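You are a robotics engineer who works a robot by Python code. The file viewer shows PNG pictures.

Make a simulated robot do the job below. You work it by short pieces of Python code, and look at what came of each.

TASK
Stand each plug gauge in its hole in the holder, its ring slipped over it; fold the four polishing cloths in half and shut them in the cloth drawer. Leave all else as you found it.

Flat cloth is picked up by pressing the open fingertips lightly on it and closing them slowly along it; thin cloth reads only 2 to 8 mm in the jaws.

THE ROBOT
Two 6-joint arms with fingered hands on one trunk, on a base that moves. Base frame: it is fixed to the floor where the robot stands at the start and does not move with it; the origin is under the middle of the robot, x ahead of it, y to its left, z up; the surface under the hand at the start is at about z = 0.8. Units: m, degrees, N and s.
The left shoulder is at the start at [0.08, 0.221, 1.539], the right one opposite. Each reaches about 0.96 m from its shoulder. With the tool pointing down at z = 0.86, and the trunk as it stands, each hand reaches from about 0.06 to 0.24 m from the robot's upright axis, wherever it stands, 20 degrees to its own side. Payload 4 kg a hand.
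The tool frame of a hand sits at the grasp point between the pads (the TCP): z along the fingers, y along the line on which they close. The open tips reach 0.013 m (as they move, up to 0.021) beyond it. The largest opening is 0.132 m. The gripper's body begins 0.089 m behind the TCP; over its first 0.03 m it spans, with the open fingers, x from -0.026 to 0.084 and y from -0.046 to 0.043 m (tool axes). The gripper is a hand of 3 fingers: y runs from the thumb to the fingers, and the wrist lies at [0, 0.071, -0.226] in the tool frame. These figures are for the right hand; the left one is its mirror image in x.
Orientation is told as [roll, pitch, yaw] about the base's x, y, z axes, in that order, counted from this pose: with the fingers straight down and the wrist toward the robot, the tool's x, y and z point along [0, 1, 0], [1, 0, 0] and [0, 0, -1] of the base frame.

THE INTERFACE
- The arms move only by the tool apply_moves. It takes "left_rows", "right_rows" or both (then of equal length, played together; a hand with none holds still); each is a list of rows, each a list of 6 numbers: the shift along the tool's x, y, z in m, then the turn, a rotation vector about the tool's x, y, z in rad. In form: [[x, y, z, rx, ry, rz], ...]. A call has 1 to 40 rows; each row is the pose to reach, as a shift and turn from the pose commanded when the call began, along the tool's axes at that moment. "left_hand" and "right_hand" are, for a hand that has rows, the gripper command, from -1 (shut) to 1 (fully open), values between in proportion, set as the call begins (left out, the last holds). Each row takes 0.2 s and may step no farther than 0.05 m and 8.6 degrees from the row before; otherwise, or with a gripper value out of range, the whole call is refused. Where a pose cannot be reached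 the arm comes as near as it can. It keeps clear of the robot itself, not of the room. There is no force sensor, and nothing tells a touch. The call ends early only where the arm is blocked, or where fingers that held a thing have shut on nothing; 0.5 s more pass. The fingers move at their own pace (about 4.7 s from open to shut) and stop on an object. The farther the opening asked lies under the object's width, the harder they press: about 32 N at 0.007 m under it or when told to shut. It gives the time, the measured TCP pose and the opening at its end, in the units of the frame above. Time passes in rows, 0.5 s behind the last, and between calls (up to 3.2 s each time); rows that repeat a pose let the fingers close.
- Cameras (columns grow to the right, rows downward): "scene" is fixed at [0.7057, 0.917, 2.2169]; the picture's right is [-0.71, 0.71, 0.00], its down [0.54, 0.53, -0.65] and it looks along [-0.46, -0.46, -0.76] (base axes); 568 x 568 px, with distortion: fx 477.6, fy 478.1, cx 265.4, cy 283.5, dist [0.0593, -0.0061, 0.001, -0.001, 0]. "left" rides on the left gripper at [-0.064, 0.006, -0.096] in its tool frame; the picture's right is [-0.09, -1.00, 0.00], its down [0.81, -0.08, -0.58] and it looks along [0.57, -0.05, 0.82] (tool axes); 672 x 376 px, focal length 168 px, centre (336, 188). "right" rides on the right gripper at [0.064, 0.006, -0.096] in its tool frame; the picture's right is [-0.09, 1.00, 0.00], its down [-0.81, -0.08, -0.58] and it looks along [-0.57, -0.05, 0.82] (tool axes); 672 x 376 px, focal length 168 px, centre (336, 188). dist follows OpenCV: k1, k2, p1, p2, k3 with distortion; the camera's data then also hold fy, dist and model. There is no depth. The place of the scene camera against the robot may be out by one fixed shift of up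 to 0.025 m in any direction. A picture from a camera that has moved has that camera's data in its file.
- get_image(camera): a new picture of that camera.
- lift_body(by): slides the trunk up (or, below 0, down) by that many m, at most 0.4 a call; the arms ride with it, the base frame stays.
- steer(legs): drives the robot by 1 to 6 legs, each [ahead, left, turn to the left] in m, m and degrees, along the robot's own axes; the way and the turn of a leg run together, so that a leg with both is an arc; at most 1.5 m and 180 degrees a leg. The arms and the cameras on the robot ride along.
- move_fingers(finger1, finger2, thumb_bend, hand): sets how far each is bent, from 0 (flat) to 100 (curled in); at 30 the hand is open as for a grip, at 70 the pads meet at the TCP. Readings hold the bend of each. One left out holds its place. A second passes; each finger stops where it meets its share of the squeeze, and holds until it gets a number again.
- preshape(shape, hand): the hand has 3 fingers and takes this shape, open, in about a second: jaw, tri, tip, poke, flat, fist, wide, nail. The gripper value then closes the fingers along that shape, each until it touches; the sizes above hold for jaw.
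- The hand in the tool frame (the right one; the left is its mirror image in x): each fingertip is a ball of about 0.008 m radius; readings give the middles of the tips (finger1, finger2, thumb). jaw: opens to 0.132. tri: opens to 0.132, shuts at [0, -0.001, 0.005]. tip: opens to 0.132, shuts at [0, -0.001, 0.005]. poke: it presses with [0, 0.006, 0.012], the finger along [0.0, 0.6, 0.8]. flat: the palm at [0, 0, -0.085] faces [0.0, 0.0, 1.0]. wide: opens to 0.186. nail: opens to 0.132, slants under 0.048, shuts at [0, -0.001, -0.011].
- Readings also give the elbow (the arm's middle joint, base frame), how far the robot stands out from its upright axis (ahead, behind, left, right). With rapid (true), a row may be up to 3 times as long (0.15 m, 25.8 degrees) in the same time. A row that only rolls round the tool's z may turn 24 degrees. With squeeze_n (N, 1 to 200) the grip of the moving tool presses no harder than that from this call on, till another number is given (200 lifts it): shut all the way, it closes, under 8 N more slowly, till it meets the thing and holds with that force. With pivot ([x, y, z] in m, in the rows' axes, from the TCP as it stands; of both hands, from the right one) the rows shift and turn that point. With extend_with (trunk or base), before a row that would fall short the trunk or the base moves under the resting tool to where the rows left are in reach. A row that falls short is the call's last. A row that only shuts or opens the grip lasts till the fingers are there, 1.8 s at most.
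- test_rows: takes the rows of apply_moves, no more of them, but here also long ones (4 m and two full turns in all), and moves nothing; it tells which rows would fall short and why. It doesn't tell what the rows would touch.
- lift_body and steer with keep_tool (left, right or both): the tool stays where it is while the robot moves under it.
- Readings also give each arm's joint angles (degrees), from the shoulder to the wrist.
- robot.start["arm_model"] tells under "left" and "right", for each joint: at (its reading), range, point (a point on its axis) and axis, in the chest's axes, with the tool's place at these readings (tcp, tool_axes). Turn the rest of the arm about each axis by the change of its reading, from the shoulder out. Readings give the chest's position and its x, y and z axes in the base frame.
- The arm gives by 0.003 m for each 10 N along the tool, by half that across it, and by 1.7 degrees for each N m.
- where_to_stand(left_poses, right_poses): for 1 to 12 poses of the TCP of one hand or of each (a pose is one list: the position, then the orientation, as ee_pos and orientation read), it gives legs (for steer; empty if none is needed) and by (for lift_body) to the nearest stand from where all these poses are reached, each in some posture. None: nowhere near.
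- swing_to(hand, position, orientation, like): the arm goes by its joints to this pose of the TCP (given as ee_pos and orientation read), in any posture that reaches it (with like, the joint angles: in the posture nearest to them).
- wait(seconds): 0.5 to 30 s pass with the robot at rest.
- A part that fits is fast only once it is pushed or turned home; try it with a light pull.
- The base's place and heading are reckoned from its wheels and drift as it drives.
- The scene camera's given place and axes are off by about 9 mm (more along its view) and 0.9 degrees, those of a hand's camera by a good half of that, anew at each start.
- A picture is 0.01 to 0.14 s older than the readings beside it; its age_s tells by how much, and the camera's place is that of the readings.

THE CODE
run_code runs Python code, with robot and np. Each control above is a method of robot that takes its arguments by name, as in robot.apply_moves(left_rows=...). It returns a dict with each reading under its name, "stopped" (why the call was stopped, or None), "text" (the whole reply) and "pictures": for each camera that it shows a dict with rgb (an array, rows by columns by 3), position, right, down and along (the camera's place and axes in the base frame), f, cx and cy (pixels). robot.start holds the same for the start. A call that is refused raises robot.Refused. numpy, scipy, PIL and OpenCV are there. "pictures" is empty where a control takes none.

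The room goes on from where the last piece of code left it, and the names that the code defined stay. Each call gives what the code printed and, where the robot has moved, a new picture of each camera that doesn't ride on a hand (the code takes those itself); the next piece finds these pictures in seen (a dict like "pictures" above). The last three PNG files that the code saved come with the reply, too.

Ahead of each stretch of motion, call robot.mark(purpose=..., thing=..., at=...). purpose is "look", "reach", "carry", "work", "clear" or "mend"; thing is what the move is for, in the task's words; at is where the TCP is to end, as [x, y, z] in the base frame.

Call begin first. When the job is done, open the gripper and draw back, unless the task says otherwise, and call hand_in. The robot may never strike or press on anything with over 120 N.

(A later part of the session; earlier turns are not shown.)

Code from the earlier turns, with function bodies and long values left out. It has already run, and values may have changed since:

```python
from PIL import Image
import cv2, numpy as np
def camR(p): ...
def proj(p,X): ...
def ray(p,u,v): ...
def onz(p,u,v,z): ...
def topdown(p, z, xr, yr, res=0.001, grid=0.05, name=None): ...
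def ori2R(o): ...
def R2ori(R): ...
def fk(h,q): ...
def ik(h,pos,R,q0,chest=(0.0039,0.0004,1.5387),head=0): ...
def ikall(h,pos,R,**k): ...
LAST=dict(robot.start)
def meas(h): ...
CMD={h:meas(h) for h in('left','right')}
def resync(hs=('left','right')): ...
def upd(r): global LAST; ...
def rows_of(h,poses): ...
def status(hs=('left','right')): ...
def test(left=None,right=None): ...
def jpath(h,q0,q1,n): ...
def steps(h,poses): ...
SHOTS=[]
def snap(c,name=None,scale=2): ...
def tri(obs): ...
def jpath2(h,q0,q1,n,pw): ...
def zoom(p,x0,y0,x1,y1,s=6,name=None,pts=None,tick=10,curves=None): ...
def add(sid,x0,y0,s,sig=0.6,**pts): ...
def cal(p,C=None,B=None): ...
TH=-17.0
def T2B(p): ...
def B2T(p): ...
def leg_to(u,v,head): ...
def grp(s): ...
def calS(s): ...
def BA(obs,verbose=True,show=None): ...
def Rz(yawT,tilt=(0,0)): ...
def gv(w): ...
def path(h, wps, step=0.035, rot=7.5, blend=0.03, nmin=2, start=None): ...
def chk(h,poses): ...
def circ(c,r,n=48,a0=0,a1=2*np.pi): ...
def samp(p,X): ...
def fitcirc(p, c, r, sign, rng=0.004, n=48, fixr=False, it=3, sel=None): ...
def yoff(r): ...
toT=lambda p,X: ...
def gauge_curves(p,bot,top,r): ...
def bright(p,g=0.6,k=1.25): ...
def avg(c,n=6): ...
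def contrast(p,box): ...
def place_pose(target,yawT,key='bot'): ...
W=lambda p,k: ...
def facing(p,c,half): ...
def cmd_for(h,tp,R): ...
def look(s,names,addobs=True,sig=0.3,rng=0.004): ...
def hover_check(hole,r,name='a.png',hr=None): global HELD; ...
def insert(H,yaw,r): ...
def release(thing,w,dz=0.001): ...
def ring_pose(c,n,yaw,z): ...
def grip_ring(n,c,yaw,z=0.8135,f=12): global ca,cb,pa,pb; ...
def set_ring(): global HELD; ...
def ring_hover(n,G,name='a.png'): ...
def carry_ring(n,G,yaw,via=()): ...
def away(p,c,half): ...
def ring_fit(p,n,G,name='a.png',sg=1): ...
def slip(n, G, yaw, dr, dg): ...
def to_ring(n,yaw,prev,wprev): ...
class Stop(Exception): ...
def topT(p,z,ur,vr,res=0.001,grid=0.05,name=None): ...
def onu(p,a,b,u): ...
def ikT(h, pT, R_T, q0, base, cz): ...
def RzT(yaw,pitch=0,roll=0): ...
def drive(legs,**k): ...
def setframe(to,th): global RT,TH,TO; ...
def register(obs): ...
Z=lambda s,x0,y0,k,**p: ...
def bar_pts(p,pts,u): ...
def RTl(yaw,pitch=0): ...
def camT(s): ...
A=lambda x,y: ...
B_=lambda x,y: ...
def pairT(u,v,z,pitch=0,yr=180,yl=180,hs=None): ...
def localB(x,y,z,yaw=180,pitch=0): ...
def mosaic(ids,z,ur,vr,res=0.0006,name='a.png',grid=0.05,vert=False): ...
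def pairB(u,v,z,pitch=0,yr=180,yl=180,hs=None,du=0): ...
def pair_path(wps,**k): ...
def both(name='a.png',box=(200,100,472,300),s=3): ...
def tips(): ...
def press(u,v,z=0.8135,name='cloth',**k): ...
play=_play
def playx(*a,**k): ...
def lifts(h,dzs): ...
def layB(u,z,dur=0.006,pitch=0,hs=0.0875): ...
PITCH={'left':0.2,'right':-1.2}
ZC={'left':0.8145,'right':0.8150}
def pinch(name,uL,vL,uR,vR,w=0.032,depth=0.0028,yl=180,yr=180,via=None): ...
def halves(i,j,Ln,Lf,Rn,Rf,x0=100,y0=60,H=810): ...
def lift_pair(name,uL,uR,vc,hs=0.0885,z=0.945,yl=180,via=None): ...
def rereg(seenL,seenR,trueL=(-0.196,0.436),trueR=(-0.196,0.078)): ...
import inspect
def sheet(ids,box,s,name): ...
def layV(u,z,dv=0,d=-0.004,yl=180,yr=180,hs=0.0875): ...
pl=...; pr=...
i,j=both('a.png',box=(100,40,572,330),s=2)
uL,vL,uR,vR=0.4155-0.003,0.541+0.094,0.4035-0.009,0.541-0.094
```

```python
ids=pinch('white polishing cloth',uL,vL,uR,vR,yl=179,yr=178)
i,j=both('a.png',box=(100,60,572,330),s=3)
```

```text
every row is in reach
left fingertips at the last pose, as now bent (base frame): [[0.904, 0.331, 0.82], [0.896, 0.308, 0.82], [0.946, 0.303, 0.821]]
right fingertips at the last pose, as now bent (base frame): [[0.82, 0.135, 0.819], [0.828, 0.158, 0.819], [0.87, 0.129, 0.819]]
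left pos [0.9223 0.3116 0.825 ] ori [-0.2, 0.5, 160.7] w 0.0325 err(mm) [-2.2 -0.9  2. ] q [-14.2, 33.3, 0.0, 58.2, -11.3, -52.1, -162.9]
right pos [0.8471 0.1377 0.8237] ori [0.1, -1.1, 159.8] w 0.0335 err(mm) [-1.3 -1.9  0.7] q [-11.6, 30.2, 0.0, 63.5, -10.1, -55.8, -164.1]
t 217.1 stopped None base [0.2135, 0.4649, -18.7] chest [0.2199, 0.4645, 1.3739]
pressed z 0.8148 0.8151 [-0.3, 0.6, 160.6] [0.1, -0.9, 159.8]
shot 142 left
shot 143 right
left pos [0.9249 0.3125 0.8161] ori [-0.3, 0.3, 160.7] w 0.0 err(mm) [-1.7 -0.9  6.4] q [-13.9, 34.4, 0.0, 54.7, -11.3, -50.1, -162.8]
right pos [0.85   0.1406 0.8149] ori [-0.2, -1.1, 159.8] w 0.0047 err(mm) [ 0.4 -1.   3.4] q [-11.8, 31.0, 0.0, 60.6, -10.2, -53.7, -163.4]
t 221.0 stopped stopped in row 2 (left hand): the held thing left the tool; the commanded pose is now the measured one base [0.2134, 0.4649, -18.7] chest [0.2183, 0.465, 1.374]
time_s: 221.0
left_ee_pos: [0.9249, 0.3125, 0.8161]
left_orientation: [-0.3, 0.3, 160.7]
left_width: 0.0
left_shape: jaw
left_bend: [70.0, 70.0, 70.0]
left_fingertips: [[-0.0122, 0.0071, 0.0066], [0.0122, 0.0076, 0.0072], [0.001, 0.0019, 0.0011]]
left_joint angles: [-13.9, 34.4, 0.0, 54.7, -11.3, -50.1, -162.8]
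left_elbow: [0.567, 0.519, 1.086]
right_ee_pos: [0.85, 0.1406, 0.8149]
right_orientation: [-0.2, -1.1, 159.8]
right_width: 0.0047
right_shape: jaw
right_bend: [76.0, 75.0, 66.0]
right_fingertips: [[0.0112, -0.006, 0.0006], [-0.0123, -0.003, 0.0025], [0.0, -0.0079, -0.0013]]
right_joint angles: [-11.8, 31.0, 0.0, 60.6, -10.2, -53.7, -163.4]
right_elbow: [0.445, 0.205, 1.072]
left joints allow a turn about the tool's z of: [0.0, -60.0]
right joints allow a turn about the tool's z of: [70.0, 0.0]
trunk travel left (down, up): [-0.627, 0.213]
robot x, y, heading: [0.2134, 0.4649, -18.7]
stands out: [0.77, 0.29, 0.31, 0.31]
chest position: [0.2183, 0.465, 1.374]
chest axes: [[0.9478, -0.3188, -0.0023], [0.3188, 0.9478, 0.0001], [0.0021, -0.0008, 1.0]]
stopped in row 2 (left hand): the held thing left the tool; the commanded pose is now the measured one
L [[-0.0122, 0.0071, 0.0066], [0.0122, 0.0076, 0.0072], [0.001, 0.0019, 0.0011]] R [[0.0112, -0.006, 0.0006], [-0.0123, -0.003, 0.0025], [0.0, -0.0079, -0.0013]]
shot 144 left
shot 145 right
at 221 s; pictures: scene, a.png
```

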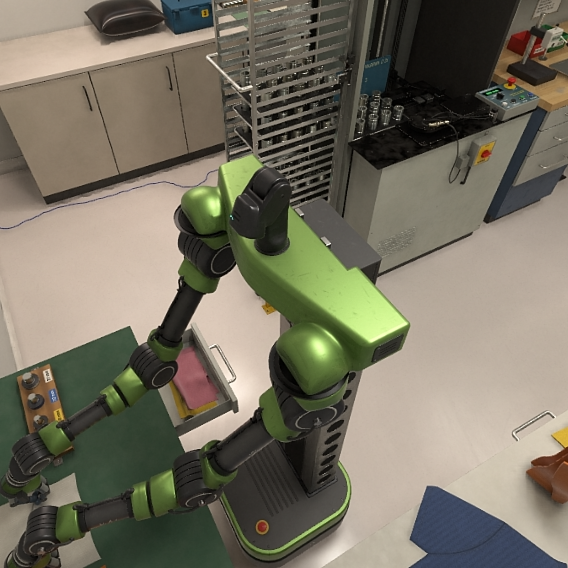

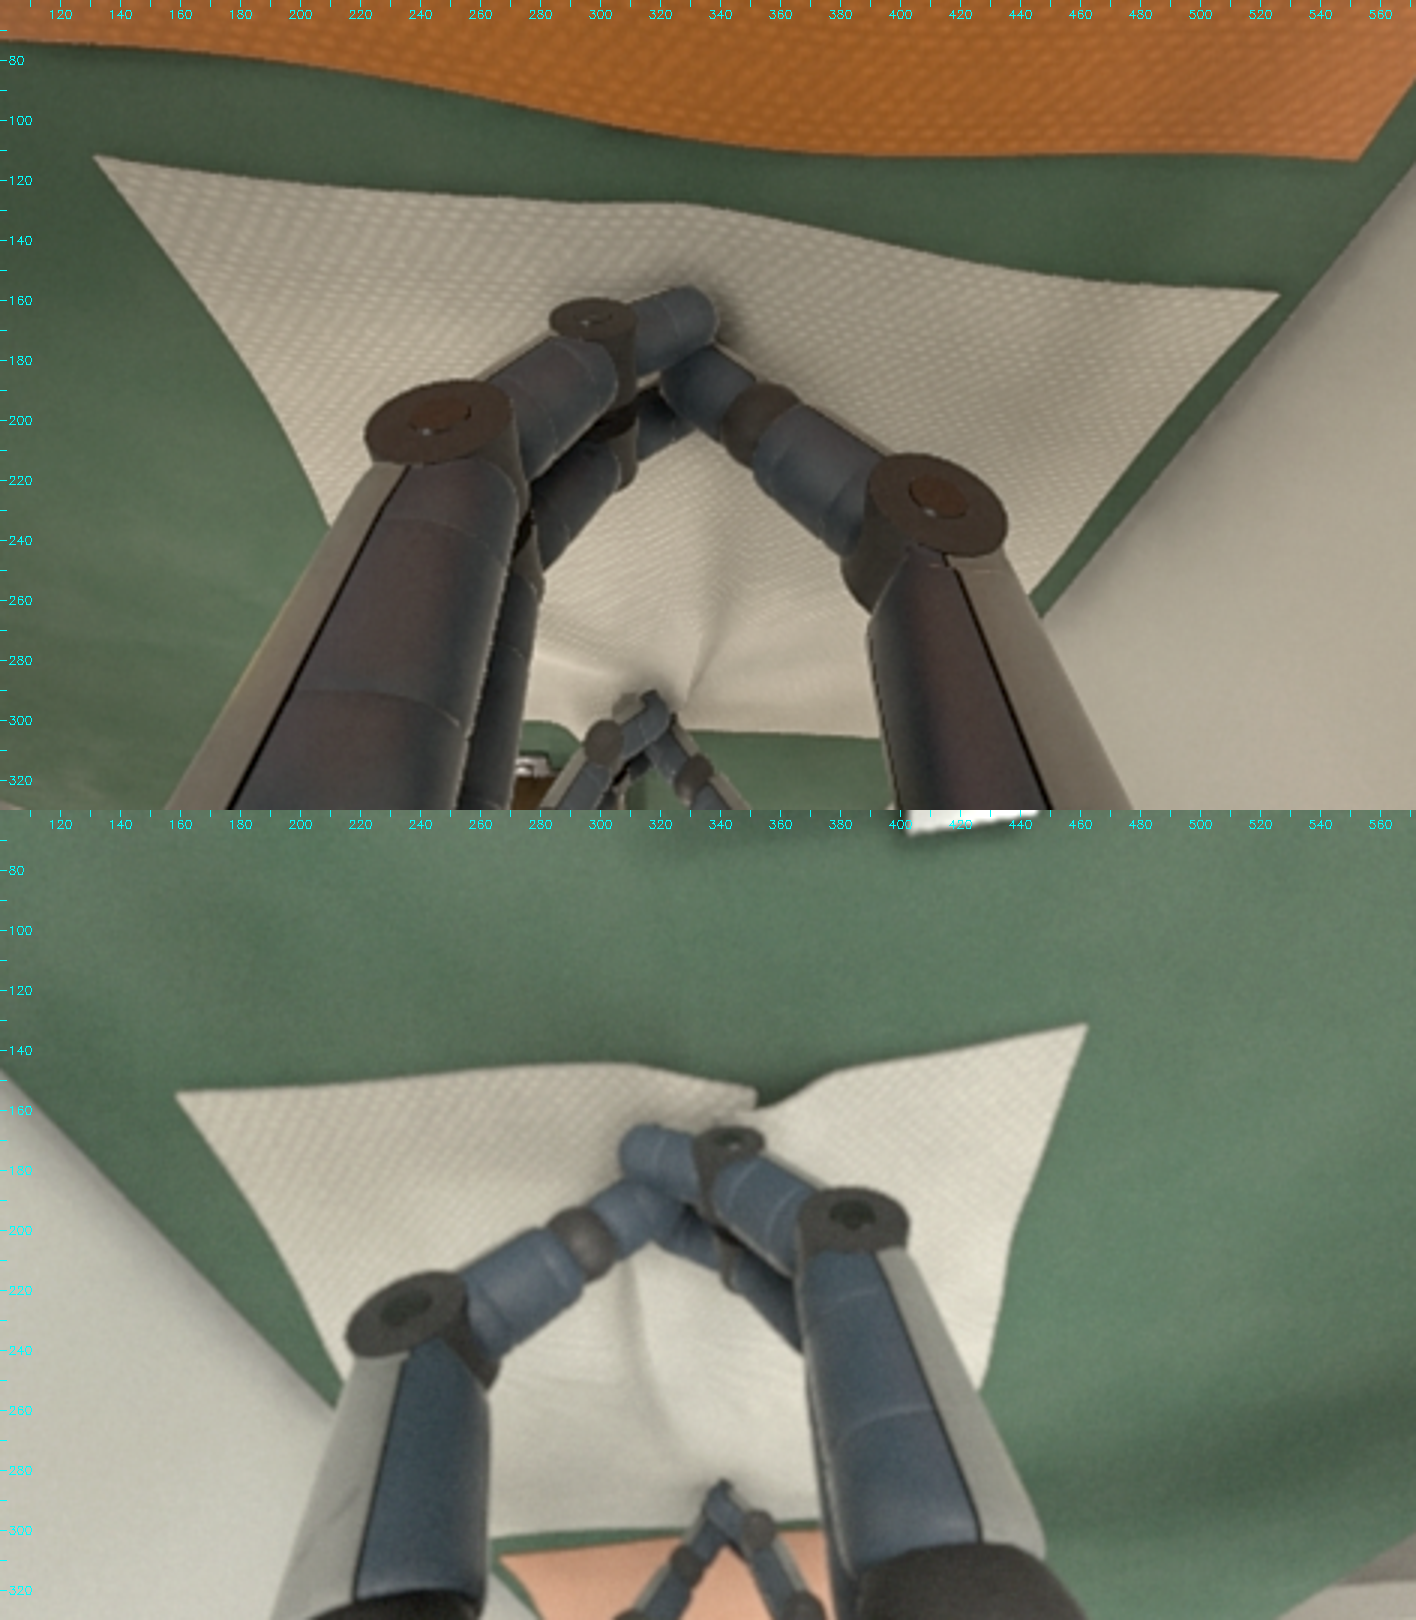

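```python
for k in (85,87,89,91,93,95,115,117,142,144,86,90,116,118,143,145):
    p=SHOTS[k]; W=p['tp']+p['tips']@p['tR'].T
    print(k,p['cam'],'tcp z %.4f'%p['tp'][2],'w %.4f'%p['w'],'tip z',np.round(W[:,2],4),'tip y',np.round(p['tips'][:,1],4))
Image.fromarray(np.vstack([zoom(bright(SHOTS[145],0.9,1.0),270,130,410,250,7),zoom(bright(SHOTS[144],0.9,1.0),260,260,400,330,7)])).save('a.png')
mosaic([144,145],0.802,(0.24,0.56),(0.38,0.70),0.0005,'b.png')
```

```text
85 left tcp z 0.8148 w 0.0350 tip z [0.8101 0.8101 0.8096] tip y [ 0.0195  0.0194 -0.0323]
87 left tcp z 0.8148 w 0.0350 tip z [0.8101 0.8101 0.8096] tip y [ 0.0195  0.0194 -0.0323]
89 left tcp z 0.8197 w 0.0480 tip z [0.8143 0.8152 0.8155] tip y [ 0.0321  0.0323 -0.0331]
91 left tcp z 0.8152 w 0.0000 tip z [0.8108 0.8086 0.8114] tip y [ 0.007   0.0055 -0.0029]
93 left tcp z 0.8214 w 0.0493 tip z [0.8162 0.8163 0.8175] tip y [ 0.033   0.0322 -0.0342]
95 left tcp z 0.8132 w 0.0124 tip z [0.8111 0.8097 0.8137] tip y [ 0.0097  0.0089 -0.0055]
115 left tcp z 0.8143 w 0.0322 tip z [0.81   0.8093 0.8107] tip y [ 0.0236  0.0244 -0.026 ]
117 left tcp z 0.8129 w 0.0062 tip z [0.8091 0.8088 0.8113] tip y [0.0167 0.0158 0.0022]
142 left tcp z 0.8148 w 0.0332 tip z [0.809  0.8098 0.8114] tip y [ 0.0236  0.0242 -0.0252]
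144 left tcp z 0.8161 w 0.0000 tip z [0.8095 0.8088 0.815 ] tip y [0.0071 0.0076 0.0019]
86 right tcp z 0.8154 w 0.0325 tip z [0.81   0.8096 0.81  ] tip y [ 0.0256  0.0311 -0.0241]
90 right tcp z 0.8149 w 0.0105 tip z [0.8115 0.8122 0.8163] tip y [0.0131 0.0134 0.0015]
116 right tcp z 0.8146 w 0.0329 tip z [0.8091 0.81   0.81  ] tip y [ 0.0232  0.0242 -0.0252]
118 right tcp z 0.8145 w 0.0031 tip z [0.8129 0.8112 0.8132] tip y [0.0109 0.0098 0.0008]
143 right tcp z 0.8151 w 0.0335 tip z [0.8102 0.8104 0.8101] tip y [ 0.0243  0.0241 -0.0242]
145 right tcp z 0.8149 w 0.0047 tip z [0.8141 0.8124 0.816 ] tip y [-0.006  -0.003  -0.0079]
at 221 s; pictures: a.png, b.png
```

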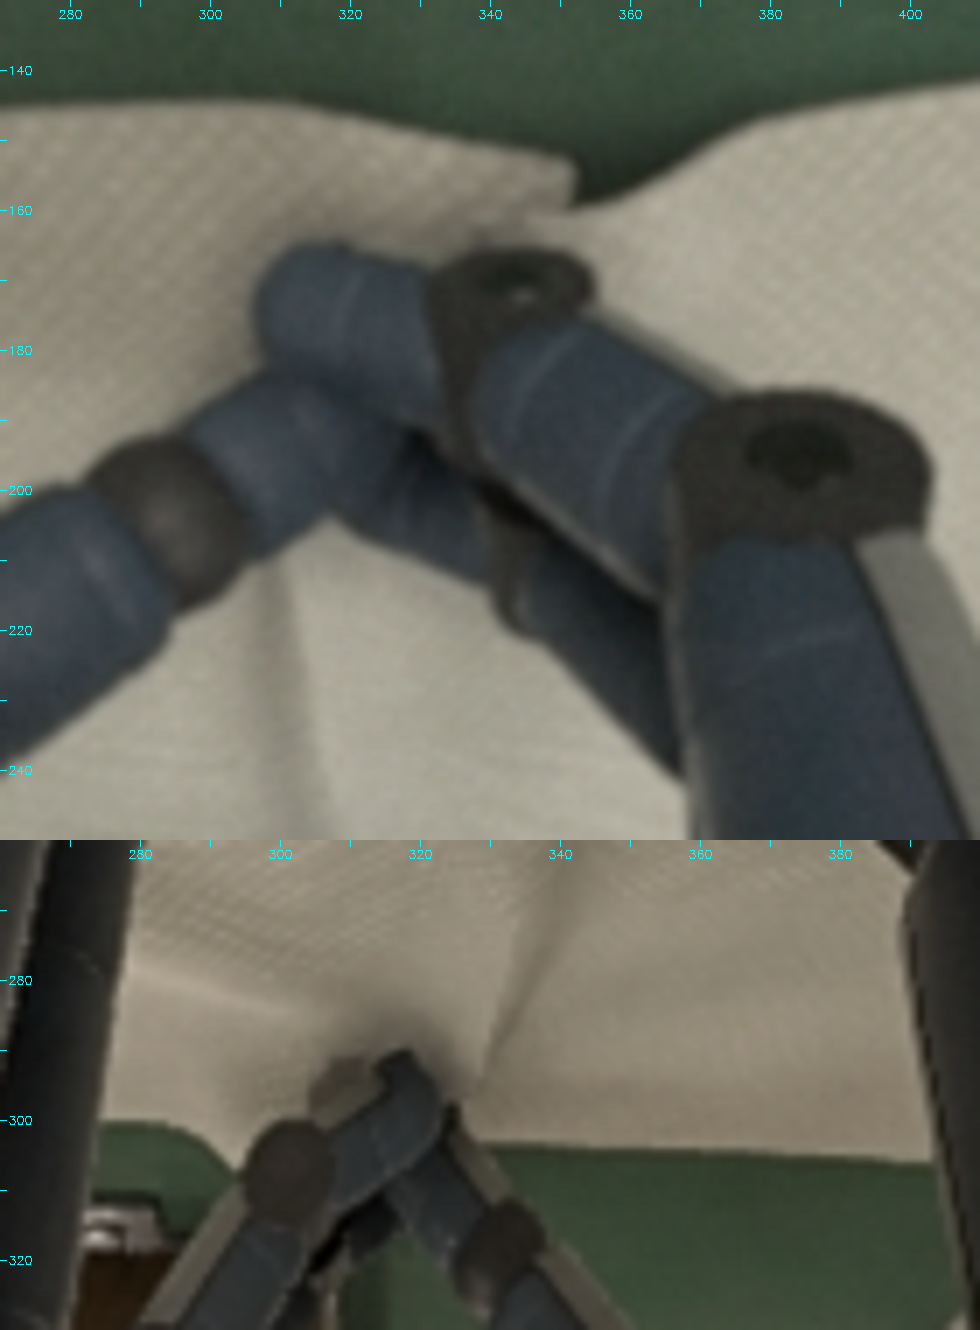

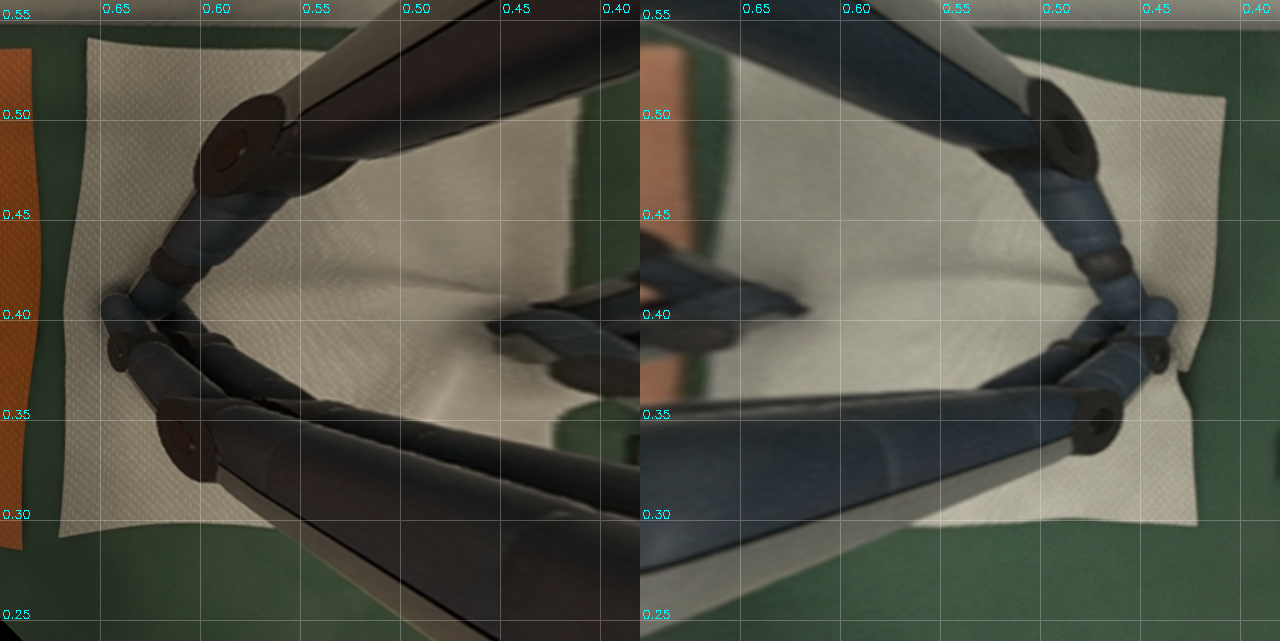

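```python
import linecache
robot.mark(purpose='mend',thing='white polishing cloth',at=CMD['right'][0].tolist())
play(lifts('left',[0.009]),lifts('right',[0.011]),quiet=True)
play([CMD['left']]*2,[CMD['right']]*2,lh=gv(0.048),rh=gv(0.048)); tips()
i,j=both('a.png',box=(100,60,572,330),s=3)
mosaic([i,j],0.802,(0.24,0.56),(0.38,0.70),0.0005,'b.png')
```

```text
left pos [0.925  0.3128 0.8235] ori [-0.2, 0.4, 160.6] w 0.0487 err(mm) [ 0.1  0.3 -1.6] q [-13.9, 33.8, 0.0, 57.1, -11.0, -51.6, -163.2]
right pos [0.8489 0.1408 0.825 ] ori [-0.1, -1.2, 159.8] w 0.0477 err(mm) [-1.1  0.2 -0.9] q [-11.8, 30.5, 0.0, 63.2, -10.1, -55.9, -163.8]
t 223.8 stopped None base [0.2135, 0.4649, -18.7] chest [0.2198, 0.4646, 1.3739]
L [[-0.0119, 0.0319, 0.0046], [0.0116, 0.0329, 0.0059], [0.0001, -0.0338, 0.0039]] R [[0.0121, 0.0324, 0.0042], [-0.0117, 0.032, 0.0045], [-0.0012, -0.0325, 0.0035]]
shot 146 left
shot 147 right
at 224 s; pictures: scene, a.png, b.png
```

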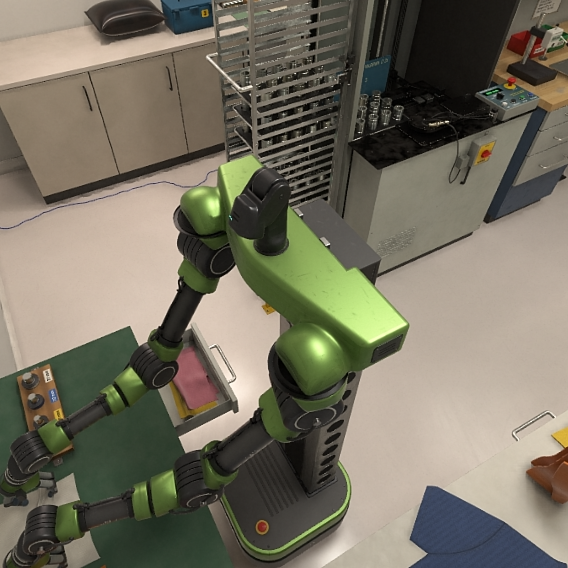

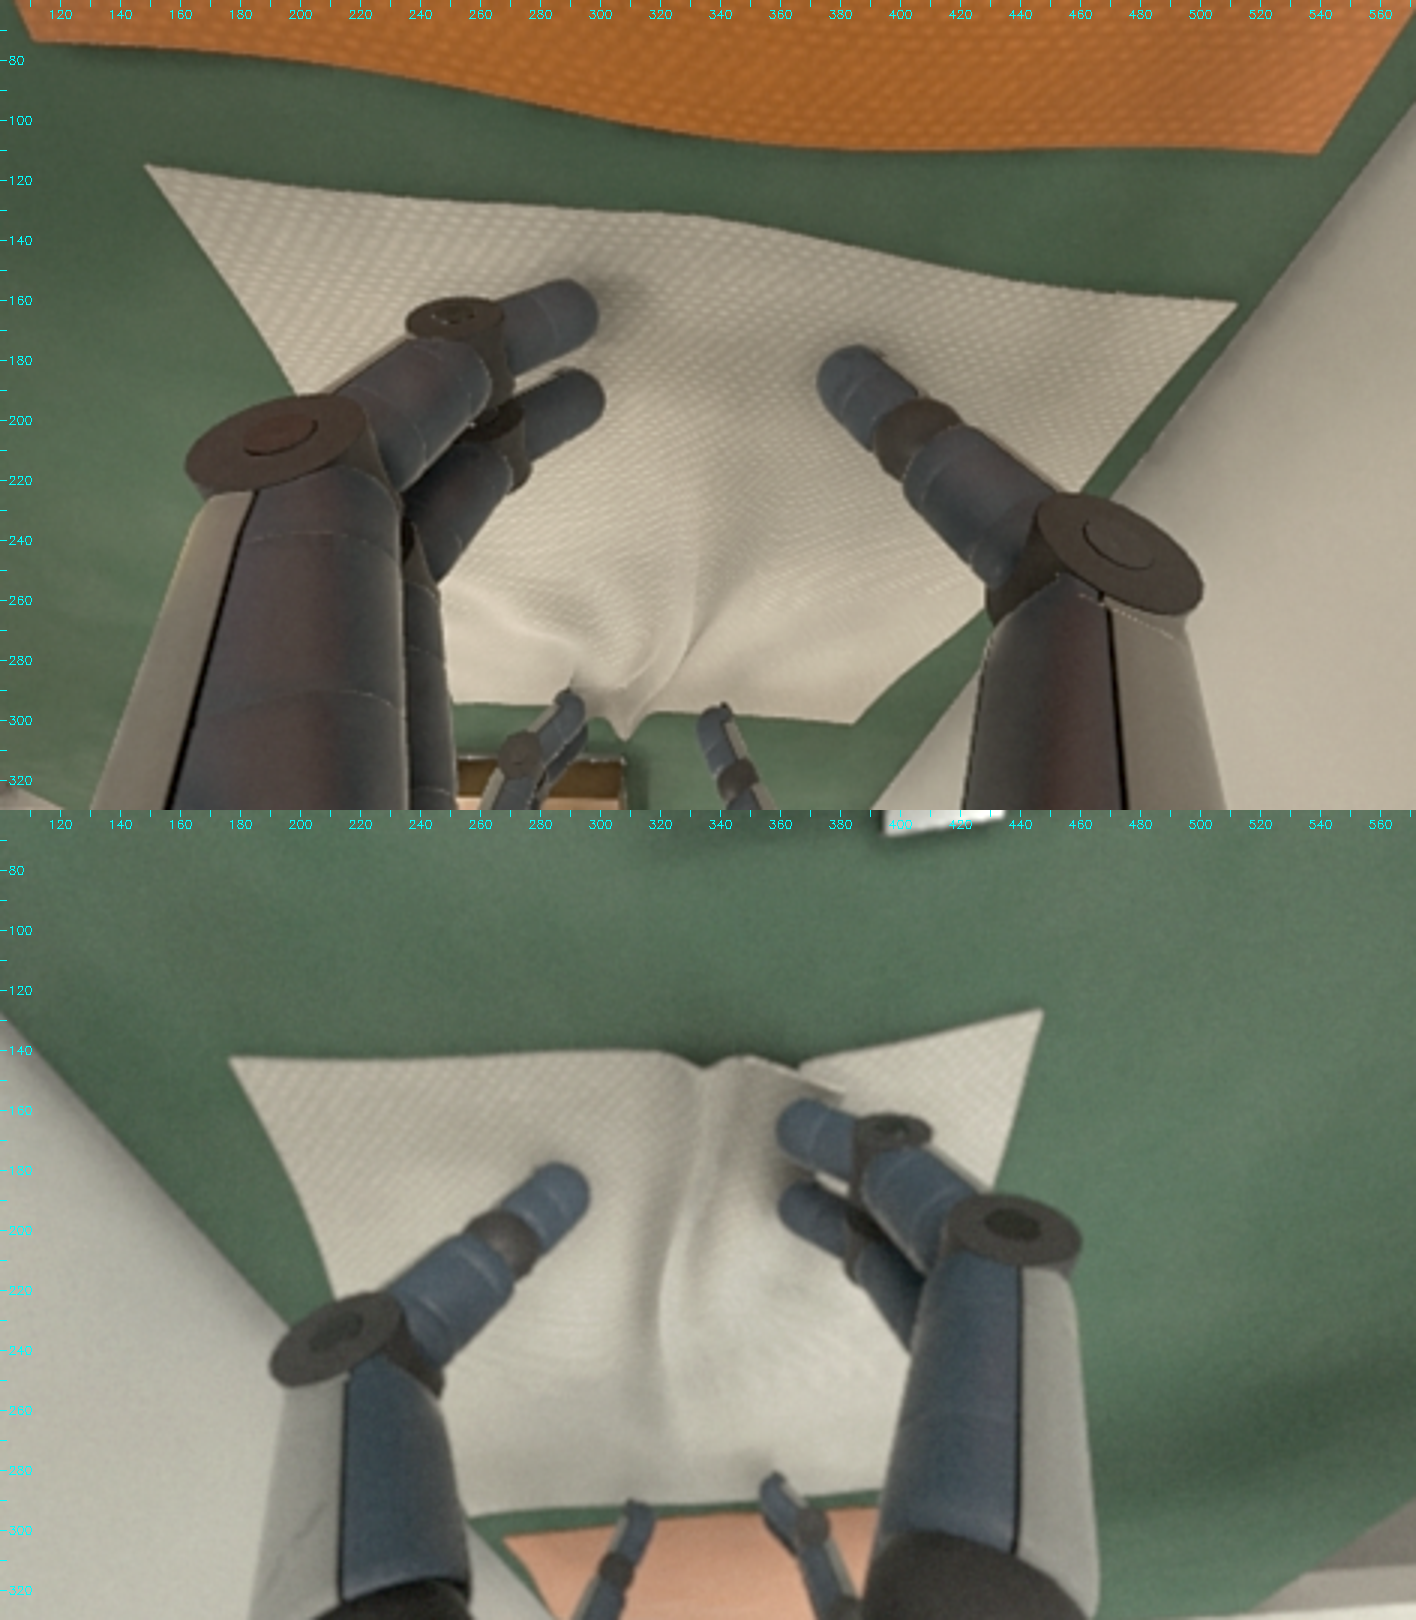

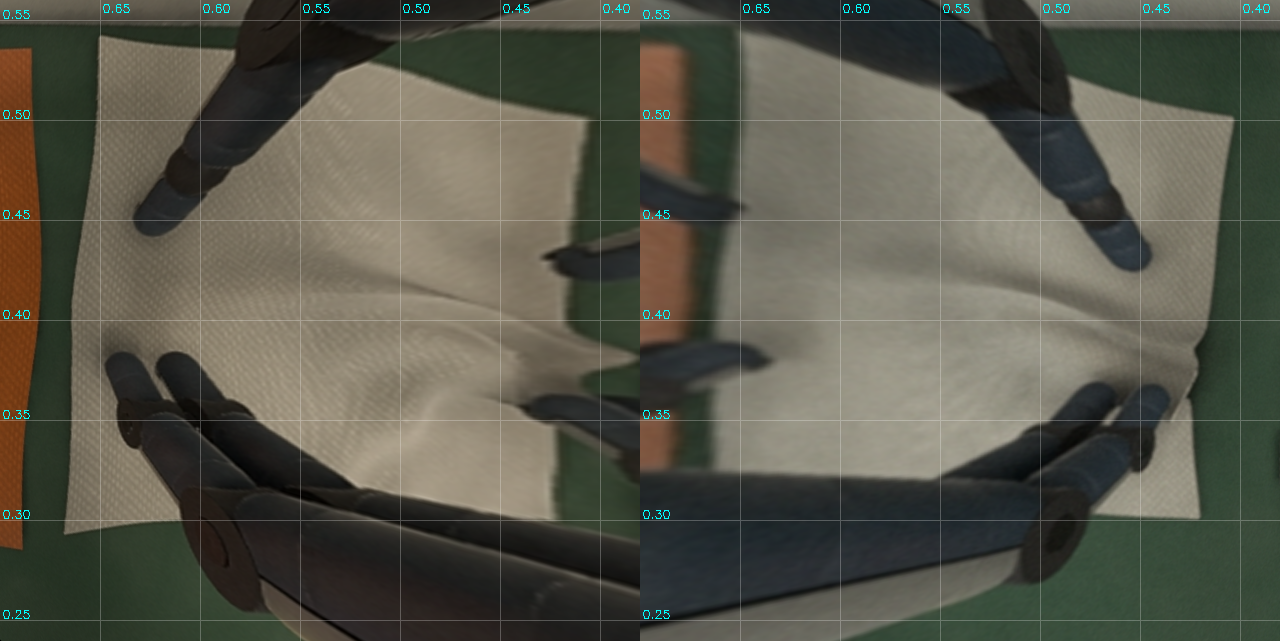

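```python
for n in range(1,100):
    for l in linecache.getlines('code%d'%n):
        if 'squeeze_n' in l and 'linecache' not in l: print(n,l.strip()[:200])
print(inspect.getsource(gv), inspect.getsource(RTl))
print(B2T(meas('left')[0]),B2T(meas('right')[0]),B2T(CMD['left'][0]),B2T(CMD['right'][0]))
zoom(bright(SHOTS[147],1.0,1.0),280,120,420,240,8,'a.png');
```

```text
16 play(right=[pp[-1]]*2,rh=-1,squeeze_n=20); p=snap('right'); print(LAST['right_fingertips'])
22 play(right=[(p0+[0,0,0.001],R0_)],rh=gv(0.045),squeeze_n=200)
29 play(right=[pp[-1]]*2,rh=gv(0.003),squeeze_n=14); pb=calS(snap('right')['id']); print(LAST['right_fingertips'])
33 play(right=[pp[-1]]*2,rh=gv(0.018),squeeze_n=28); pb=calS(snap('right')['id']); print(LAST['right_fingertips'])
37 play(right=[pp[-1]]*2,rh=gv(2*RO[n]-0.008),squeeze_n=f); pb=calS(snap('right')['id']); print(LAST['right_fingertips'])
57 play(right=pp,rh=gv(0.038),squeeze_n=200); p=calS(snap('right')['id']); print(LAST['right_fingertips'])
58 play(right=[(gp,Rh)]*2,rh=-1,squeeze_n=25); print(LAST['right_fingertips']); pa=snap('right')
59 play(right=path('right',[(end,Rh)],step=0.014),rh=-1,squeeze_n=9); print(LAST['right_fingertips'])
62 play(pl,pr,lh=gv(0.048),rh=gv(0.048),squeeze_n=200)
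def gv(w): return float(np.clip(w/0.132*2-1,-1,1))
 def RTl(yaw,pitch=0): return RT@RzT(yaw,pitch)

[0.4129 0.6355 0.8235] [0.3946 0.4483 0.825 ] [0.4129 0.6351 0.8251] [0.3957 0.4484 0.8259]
at 224 s; pictures: a.png
```

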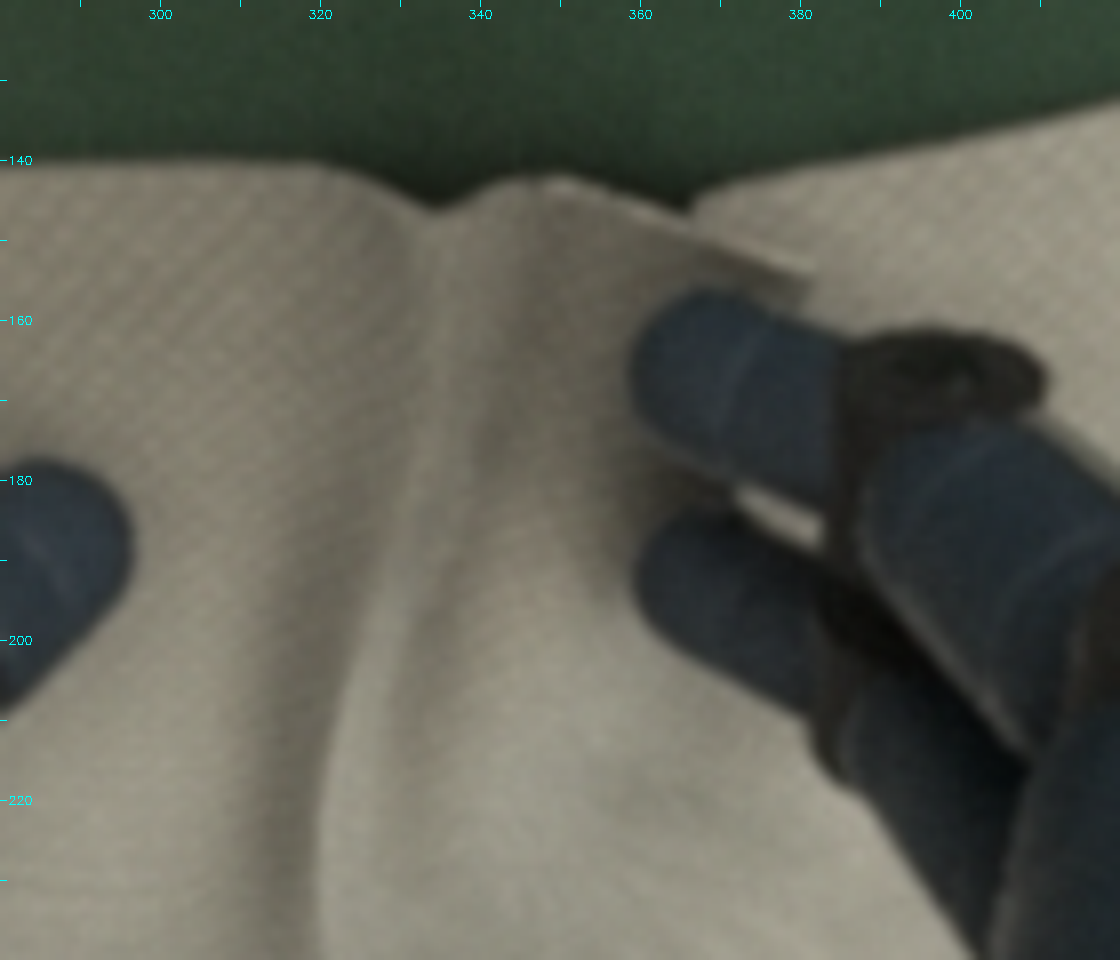

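```python
L_=(T2B([0.4155,0.633,0.8128]),RTl(179,-0.4)); R_=(T2B([0.388,0.449,0.8135]),RTl(176,-2.6))
robot.mark(purpose='mend',thing='white polishing cloth',at=R_[0].tolist())
up=lambda P_,d:(P_[0]+[0,0,d],P_[1])
play([up(L_,0.010),up(L_,0.004),L_],[up(R_,0.011),up(R_,0.005),R_],lh=gv(0.048),rh=gv(0.040)); tips()
def tipz():
    for h in('left','right'):
        tp,R=meas(h); T=np.array(LAST[h+'_fingertips']); print(h,'tip z',np.round((tp+T@R.T)[:,2],4),'y',T[:,1],'w',LAST[h+'_width'],LAST[h+'_bend'])
tipz()
```

```text
left pos [0.9262 0.3096 0.8145] ori [0.0, -0.5, 160.6] w 0.0493 err(mm) [-0.5 -0.1  1.7] q [-13.9, 35.7, 0.0, 52.3, -10.9, -49.6, -162.7]
right pos [0.8411 0.1431 0.8152] ori [0.3, -2.4, 157.8] w 0.0394 err(mm) [-1.7 -0.5  1.7] q [-12.2, 30.4, 0.0, 61.7, -11.8, -56.1, -160.9]
t 225.0 stopped None base [0.2134, 0.4649, -18.7] chest [0.2178, 0.4652, 1.3741]
L [[-0.012, 0.0328, 0.0056], [0.0114, 0.032, 0.0051], [0.0001, -0.0338, 0.0039]] R [[0.0115, 0.0274, 0.0044], [-0.012, 0.0289, 0.0047], [-0.0006, -0.0267, 0.0037]]
left tip z [0.8092 0.8097 0.8103] y [ 0.0328  0.032  -0.0338] w 0.0493 [55.0, 55.0, 55.0]
right tip z [0.812  0.8117 0.8104] y [ 0.0274  0.0289 -0.0267] w 0.0394 [59.0, 58.0, 58.0]
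at 225 s; pictures: scene
```

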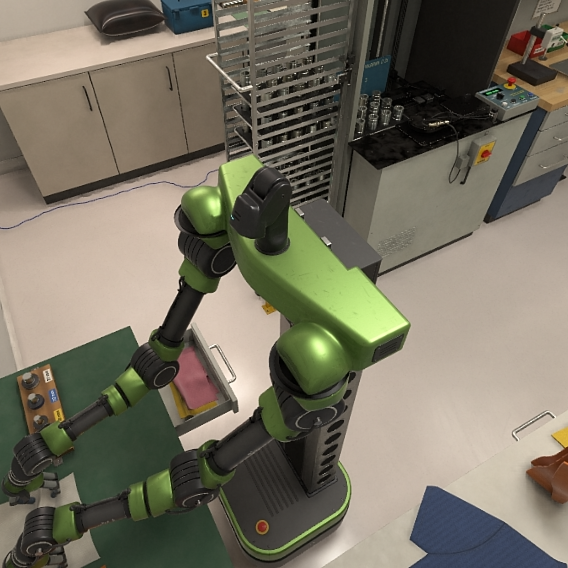

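```python
play([L_]*3,[R_]*3,lh=gv(0.018),rh=gv(0.016),squeeze_n=7.5); tipz()
i,j=both('a.png',box=(100,60,572,330),s=3)
```

```text
left pos [0.9253 0.31   0.814 ] ori [0.1, -0.7, 160.6] w 0.0183 err(mm) [-1.4  0.3  1.2] q [-13.8, 35.6, 0.0, 52.5, -10.7, -49.8, -162.9]
right pos [0.8406 0.1437 0.8132] ori [0.3, -2.6, 157.8] w 0.0143 err(mm) [-2.2  0.1 -0.3] q [-12.2, 30.4, 0.0, 61.4, -11.8, -56.0, -160.8]
t 227.0 stopped None base [0.2134, 0.4649, -18.7] chest [0.2179, 0.4652, 1.374]
left tip z [0.8103 0.8098 0.8113] y [ 0.0136  0.0202 -0.0114] w 0.0183 [67.0, 63.0, 66.0]
right tip z [0.8098 0.8097 0.8108] y [ 0.0116  0.0121 -0.0098] w 0.0143 [68.0, 68.0, 67.0]
shot 148 left
shot 149 right
at 227 s; pictures: scene, a.png
```

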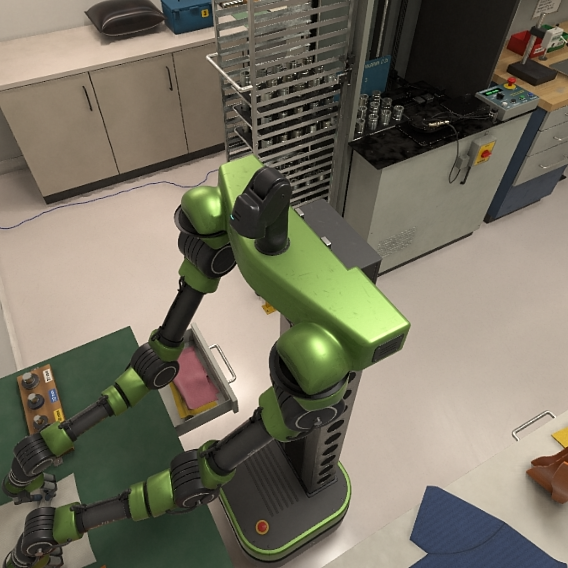

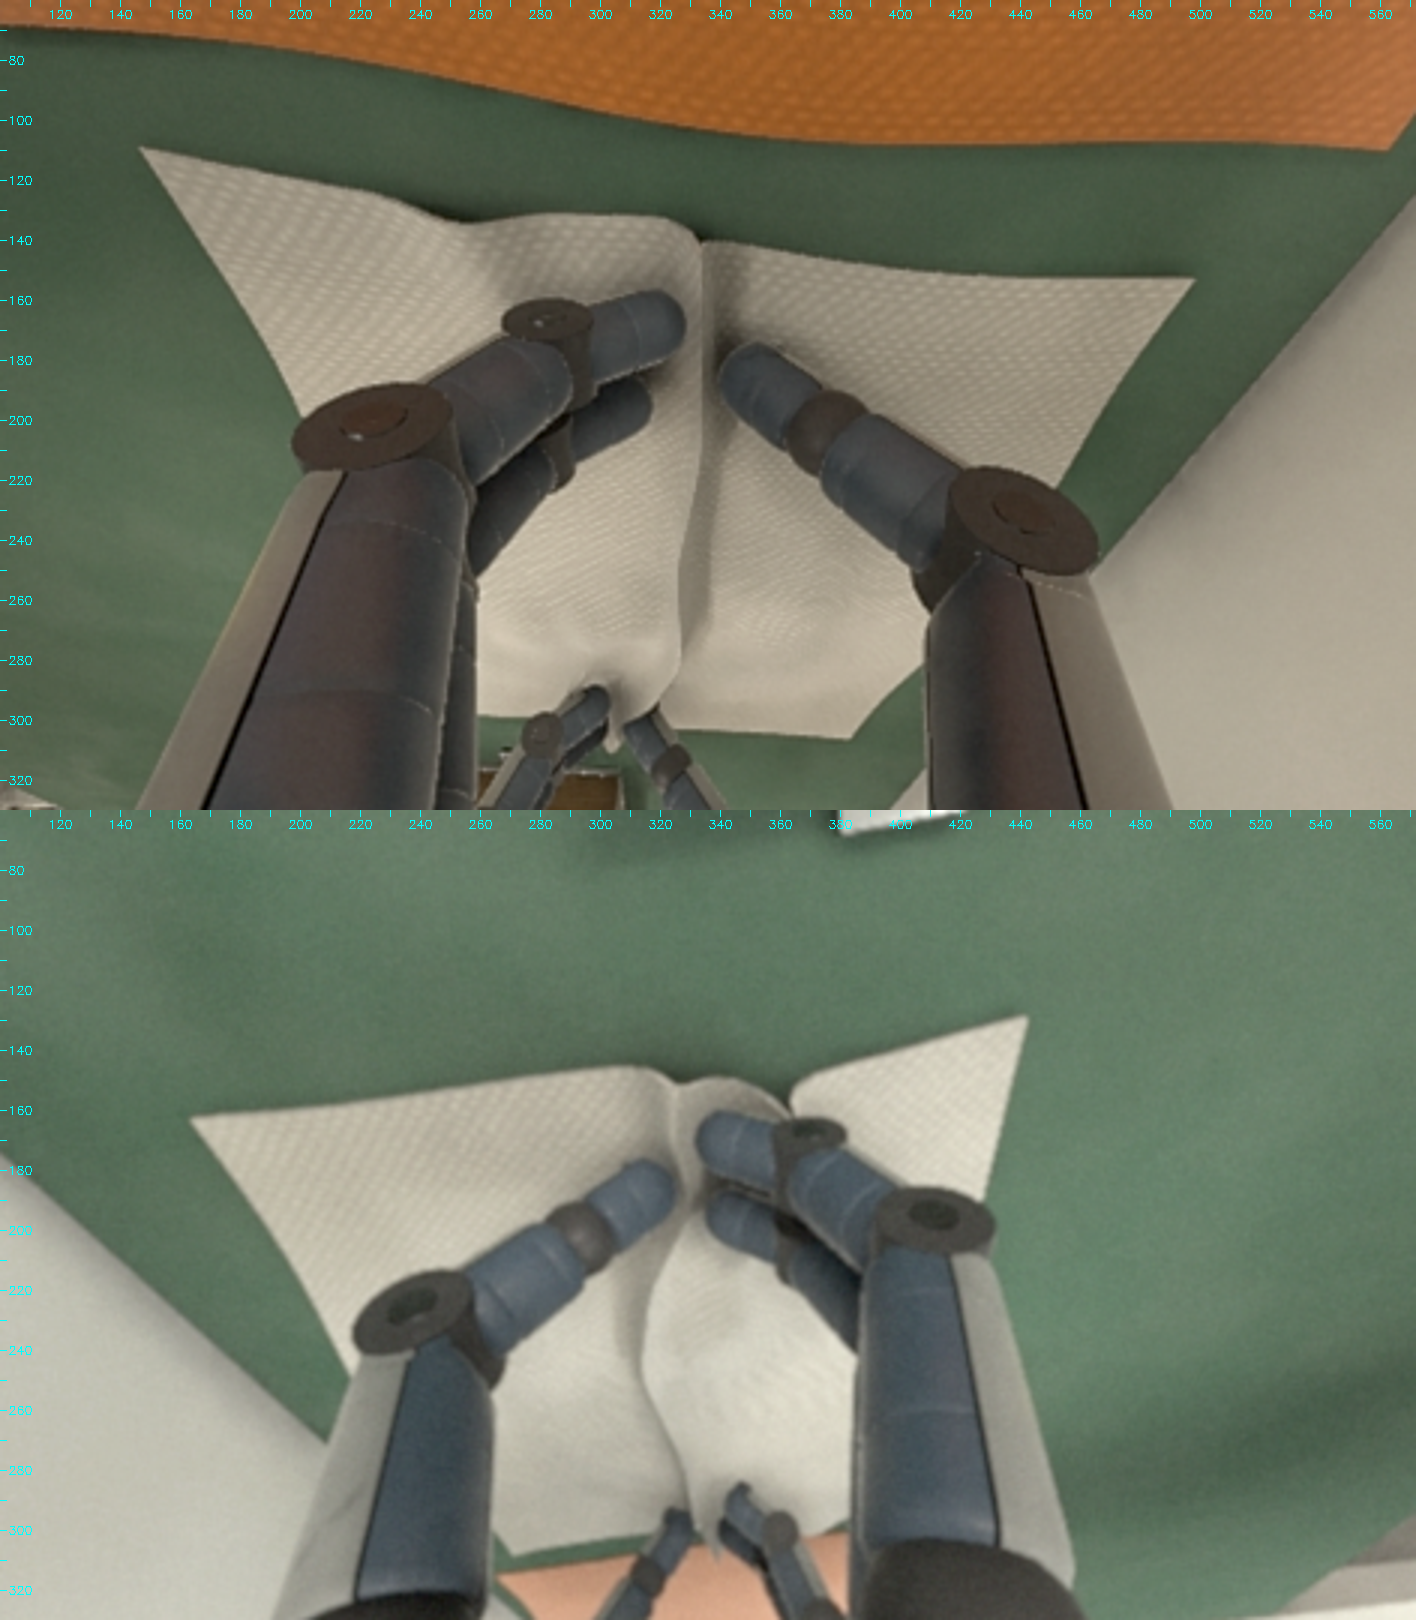

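```python
a,b=camT(148),camT(149)
print('L near',onz(a,146.5,109,0.802),'far',onz(a,498,153,0.802),'ridge',onz(a,333.5,141,0.815))
print('R near',onz(b,442,129,0.802),'far',onz(b,163,162.5,0.802),'ridge',onz(b,325,151,0.815))
def ray(c,px,py):
    d=c['along']+c['right']*(px-c['cx'])/c['f']+c['down']*(py-c['cy'])/c['f']; return c['position'],d/np.linalg.norm(d)
def tri2(r1,r2):
    A=np.zeros((3,3)); bb=np.zeros(3)
    for o,d in(r1,r2): M=np.eye(3)-np.outer(d,d); A+=M; bb+=M@o
    return np.linalg.solve(A,bb)
print('L ridge end',tri2(ray(a,333.5,141),ray(b,339,309)),'R ridge end',tri2(ray(b,325,151),ray(a,304,311)))
mosaic([148,149],0.802,(0.24,0.56),(0.38,0.70),0.0005,'b.png')
zoom(bright(SHOTS[149],1.0,1.0),280,120,420,240,8,'a.png');
```

```text
L near [0.303  0.6707 0.802 ] far [0.5166 0.6573 0.802 ] ridge [0.4099 0.6633 0.815 ]
R near [0.3003 0.4213 0.802 ] far [0.496  0.4084 0.802 ] ridge [0.3812 0.4165 0.815 ]
L ridge end [0.4107 0.6626 0.8133] R ridge end [0.381  0.4171 0.8136]
at 227 s; pictures: b.png, a.png
```

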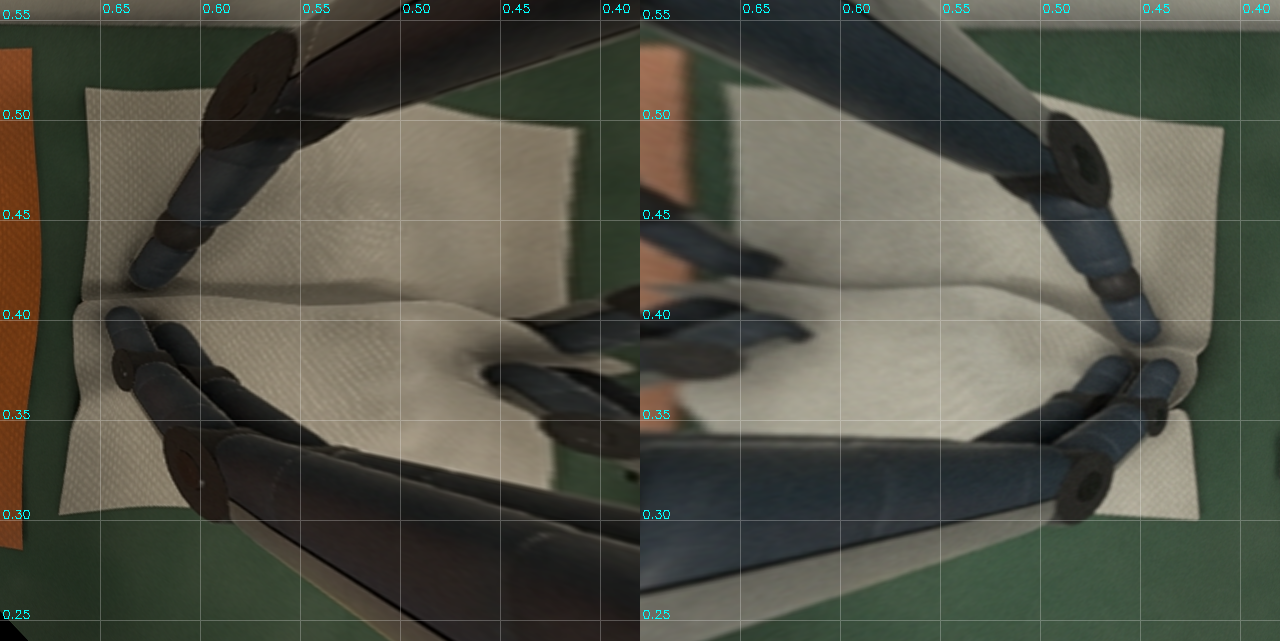

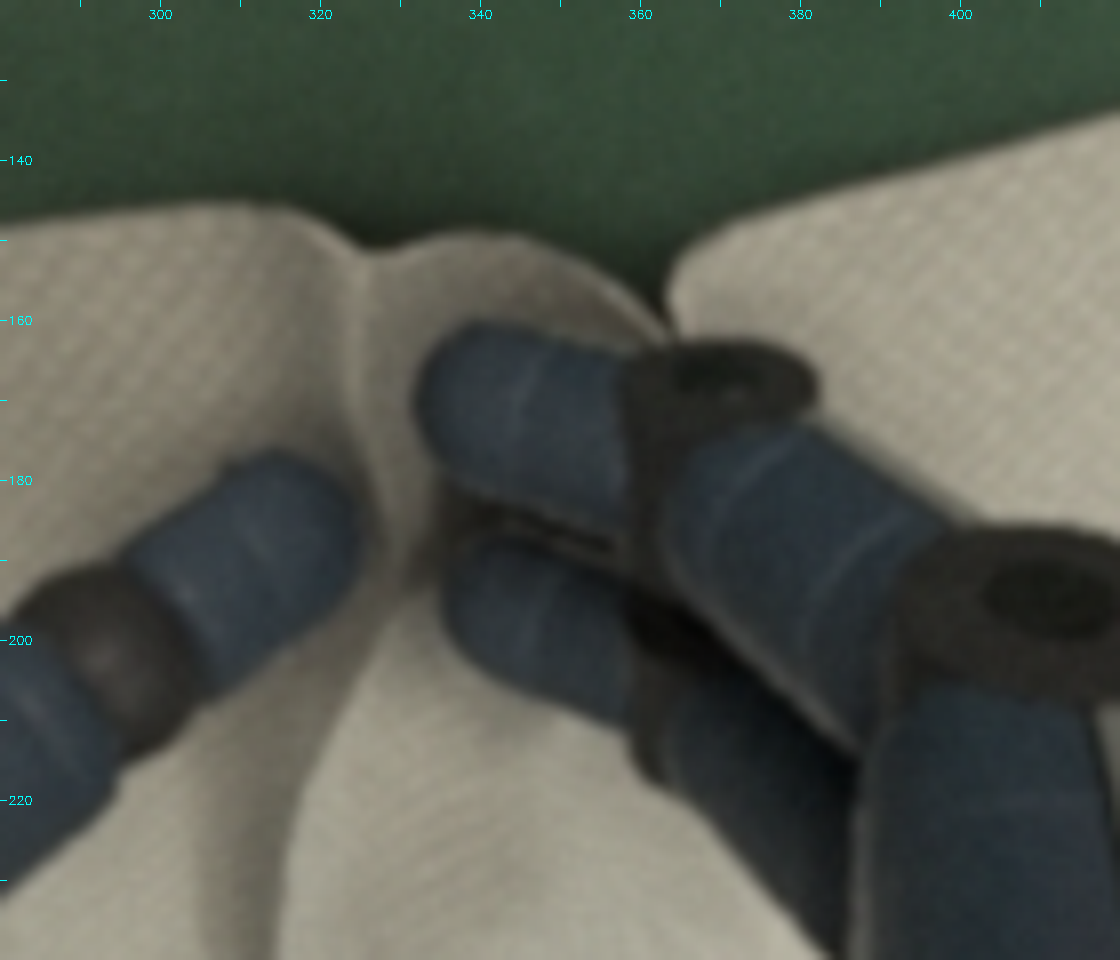

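```python
robot.mark(purpose='work',thing='white polishing cloth',at=R_[0].tolist())
play([L_]*2,[R_]*2,lh=-1,rh=-1,squeeze_n=7.5); tipz()
i,j=both('a.png',box=(230,110,440,260),s=5)
```

```text
left pos [0.9256 0.3099 0.8137] ori [0.1, -0.6, 160.5] w 0.0146 err(mm) [-1.1  0.2  0.9] q [-13.8, 35.5, 0.0, 52.5, -10.7, -49.7, -162.9]
right pos [0.841  0.1436 0.8131] ori [0.3, -2.5, 157.8] w 0.0081 err(mm) [-1.8  0.  -0.4] q [-12.2, 30.4, 0.0, 61.4, -11.8, -55.9, -160.8]
t 227.9 stopped None base [0.2135, 0.4649, -18.7] chest [0.2182, 0.465, 1.3739]
left tip z [0.8106 0.8096 0.8121] y [ 0.0101  0.0165 -0.0089] w 0.0146 [70.0, 65.0, 67.0]
right tip z [0.8104 0.8106 0.8119] y [ 0.0085  0.0083 -0.007 ] w 0.0081 [70.0, 70.0, 69.0]
shot 150 left
shot 151 right
at 228 s; pictures: scene, a.png
```

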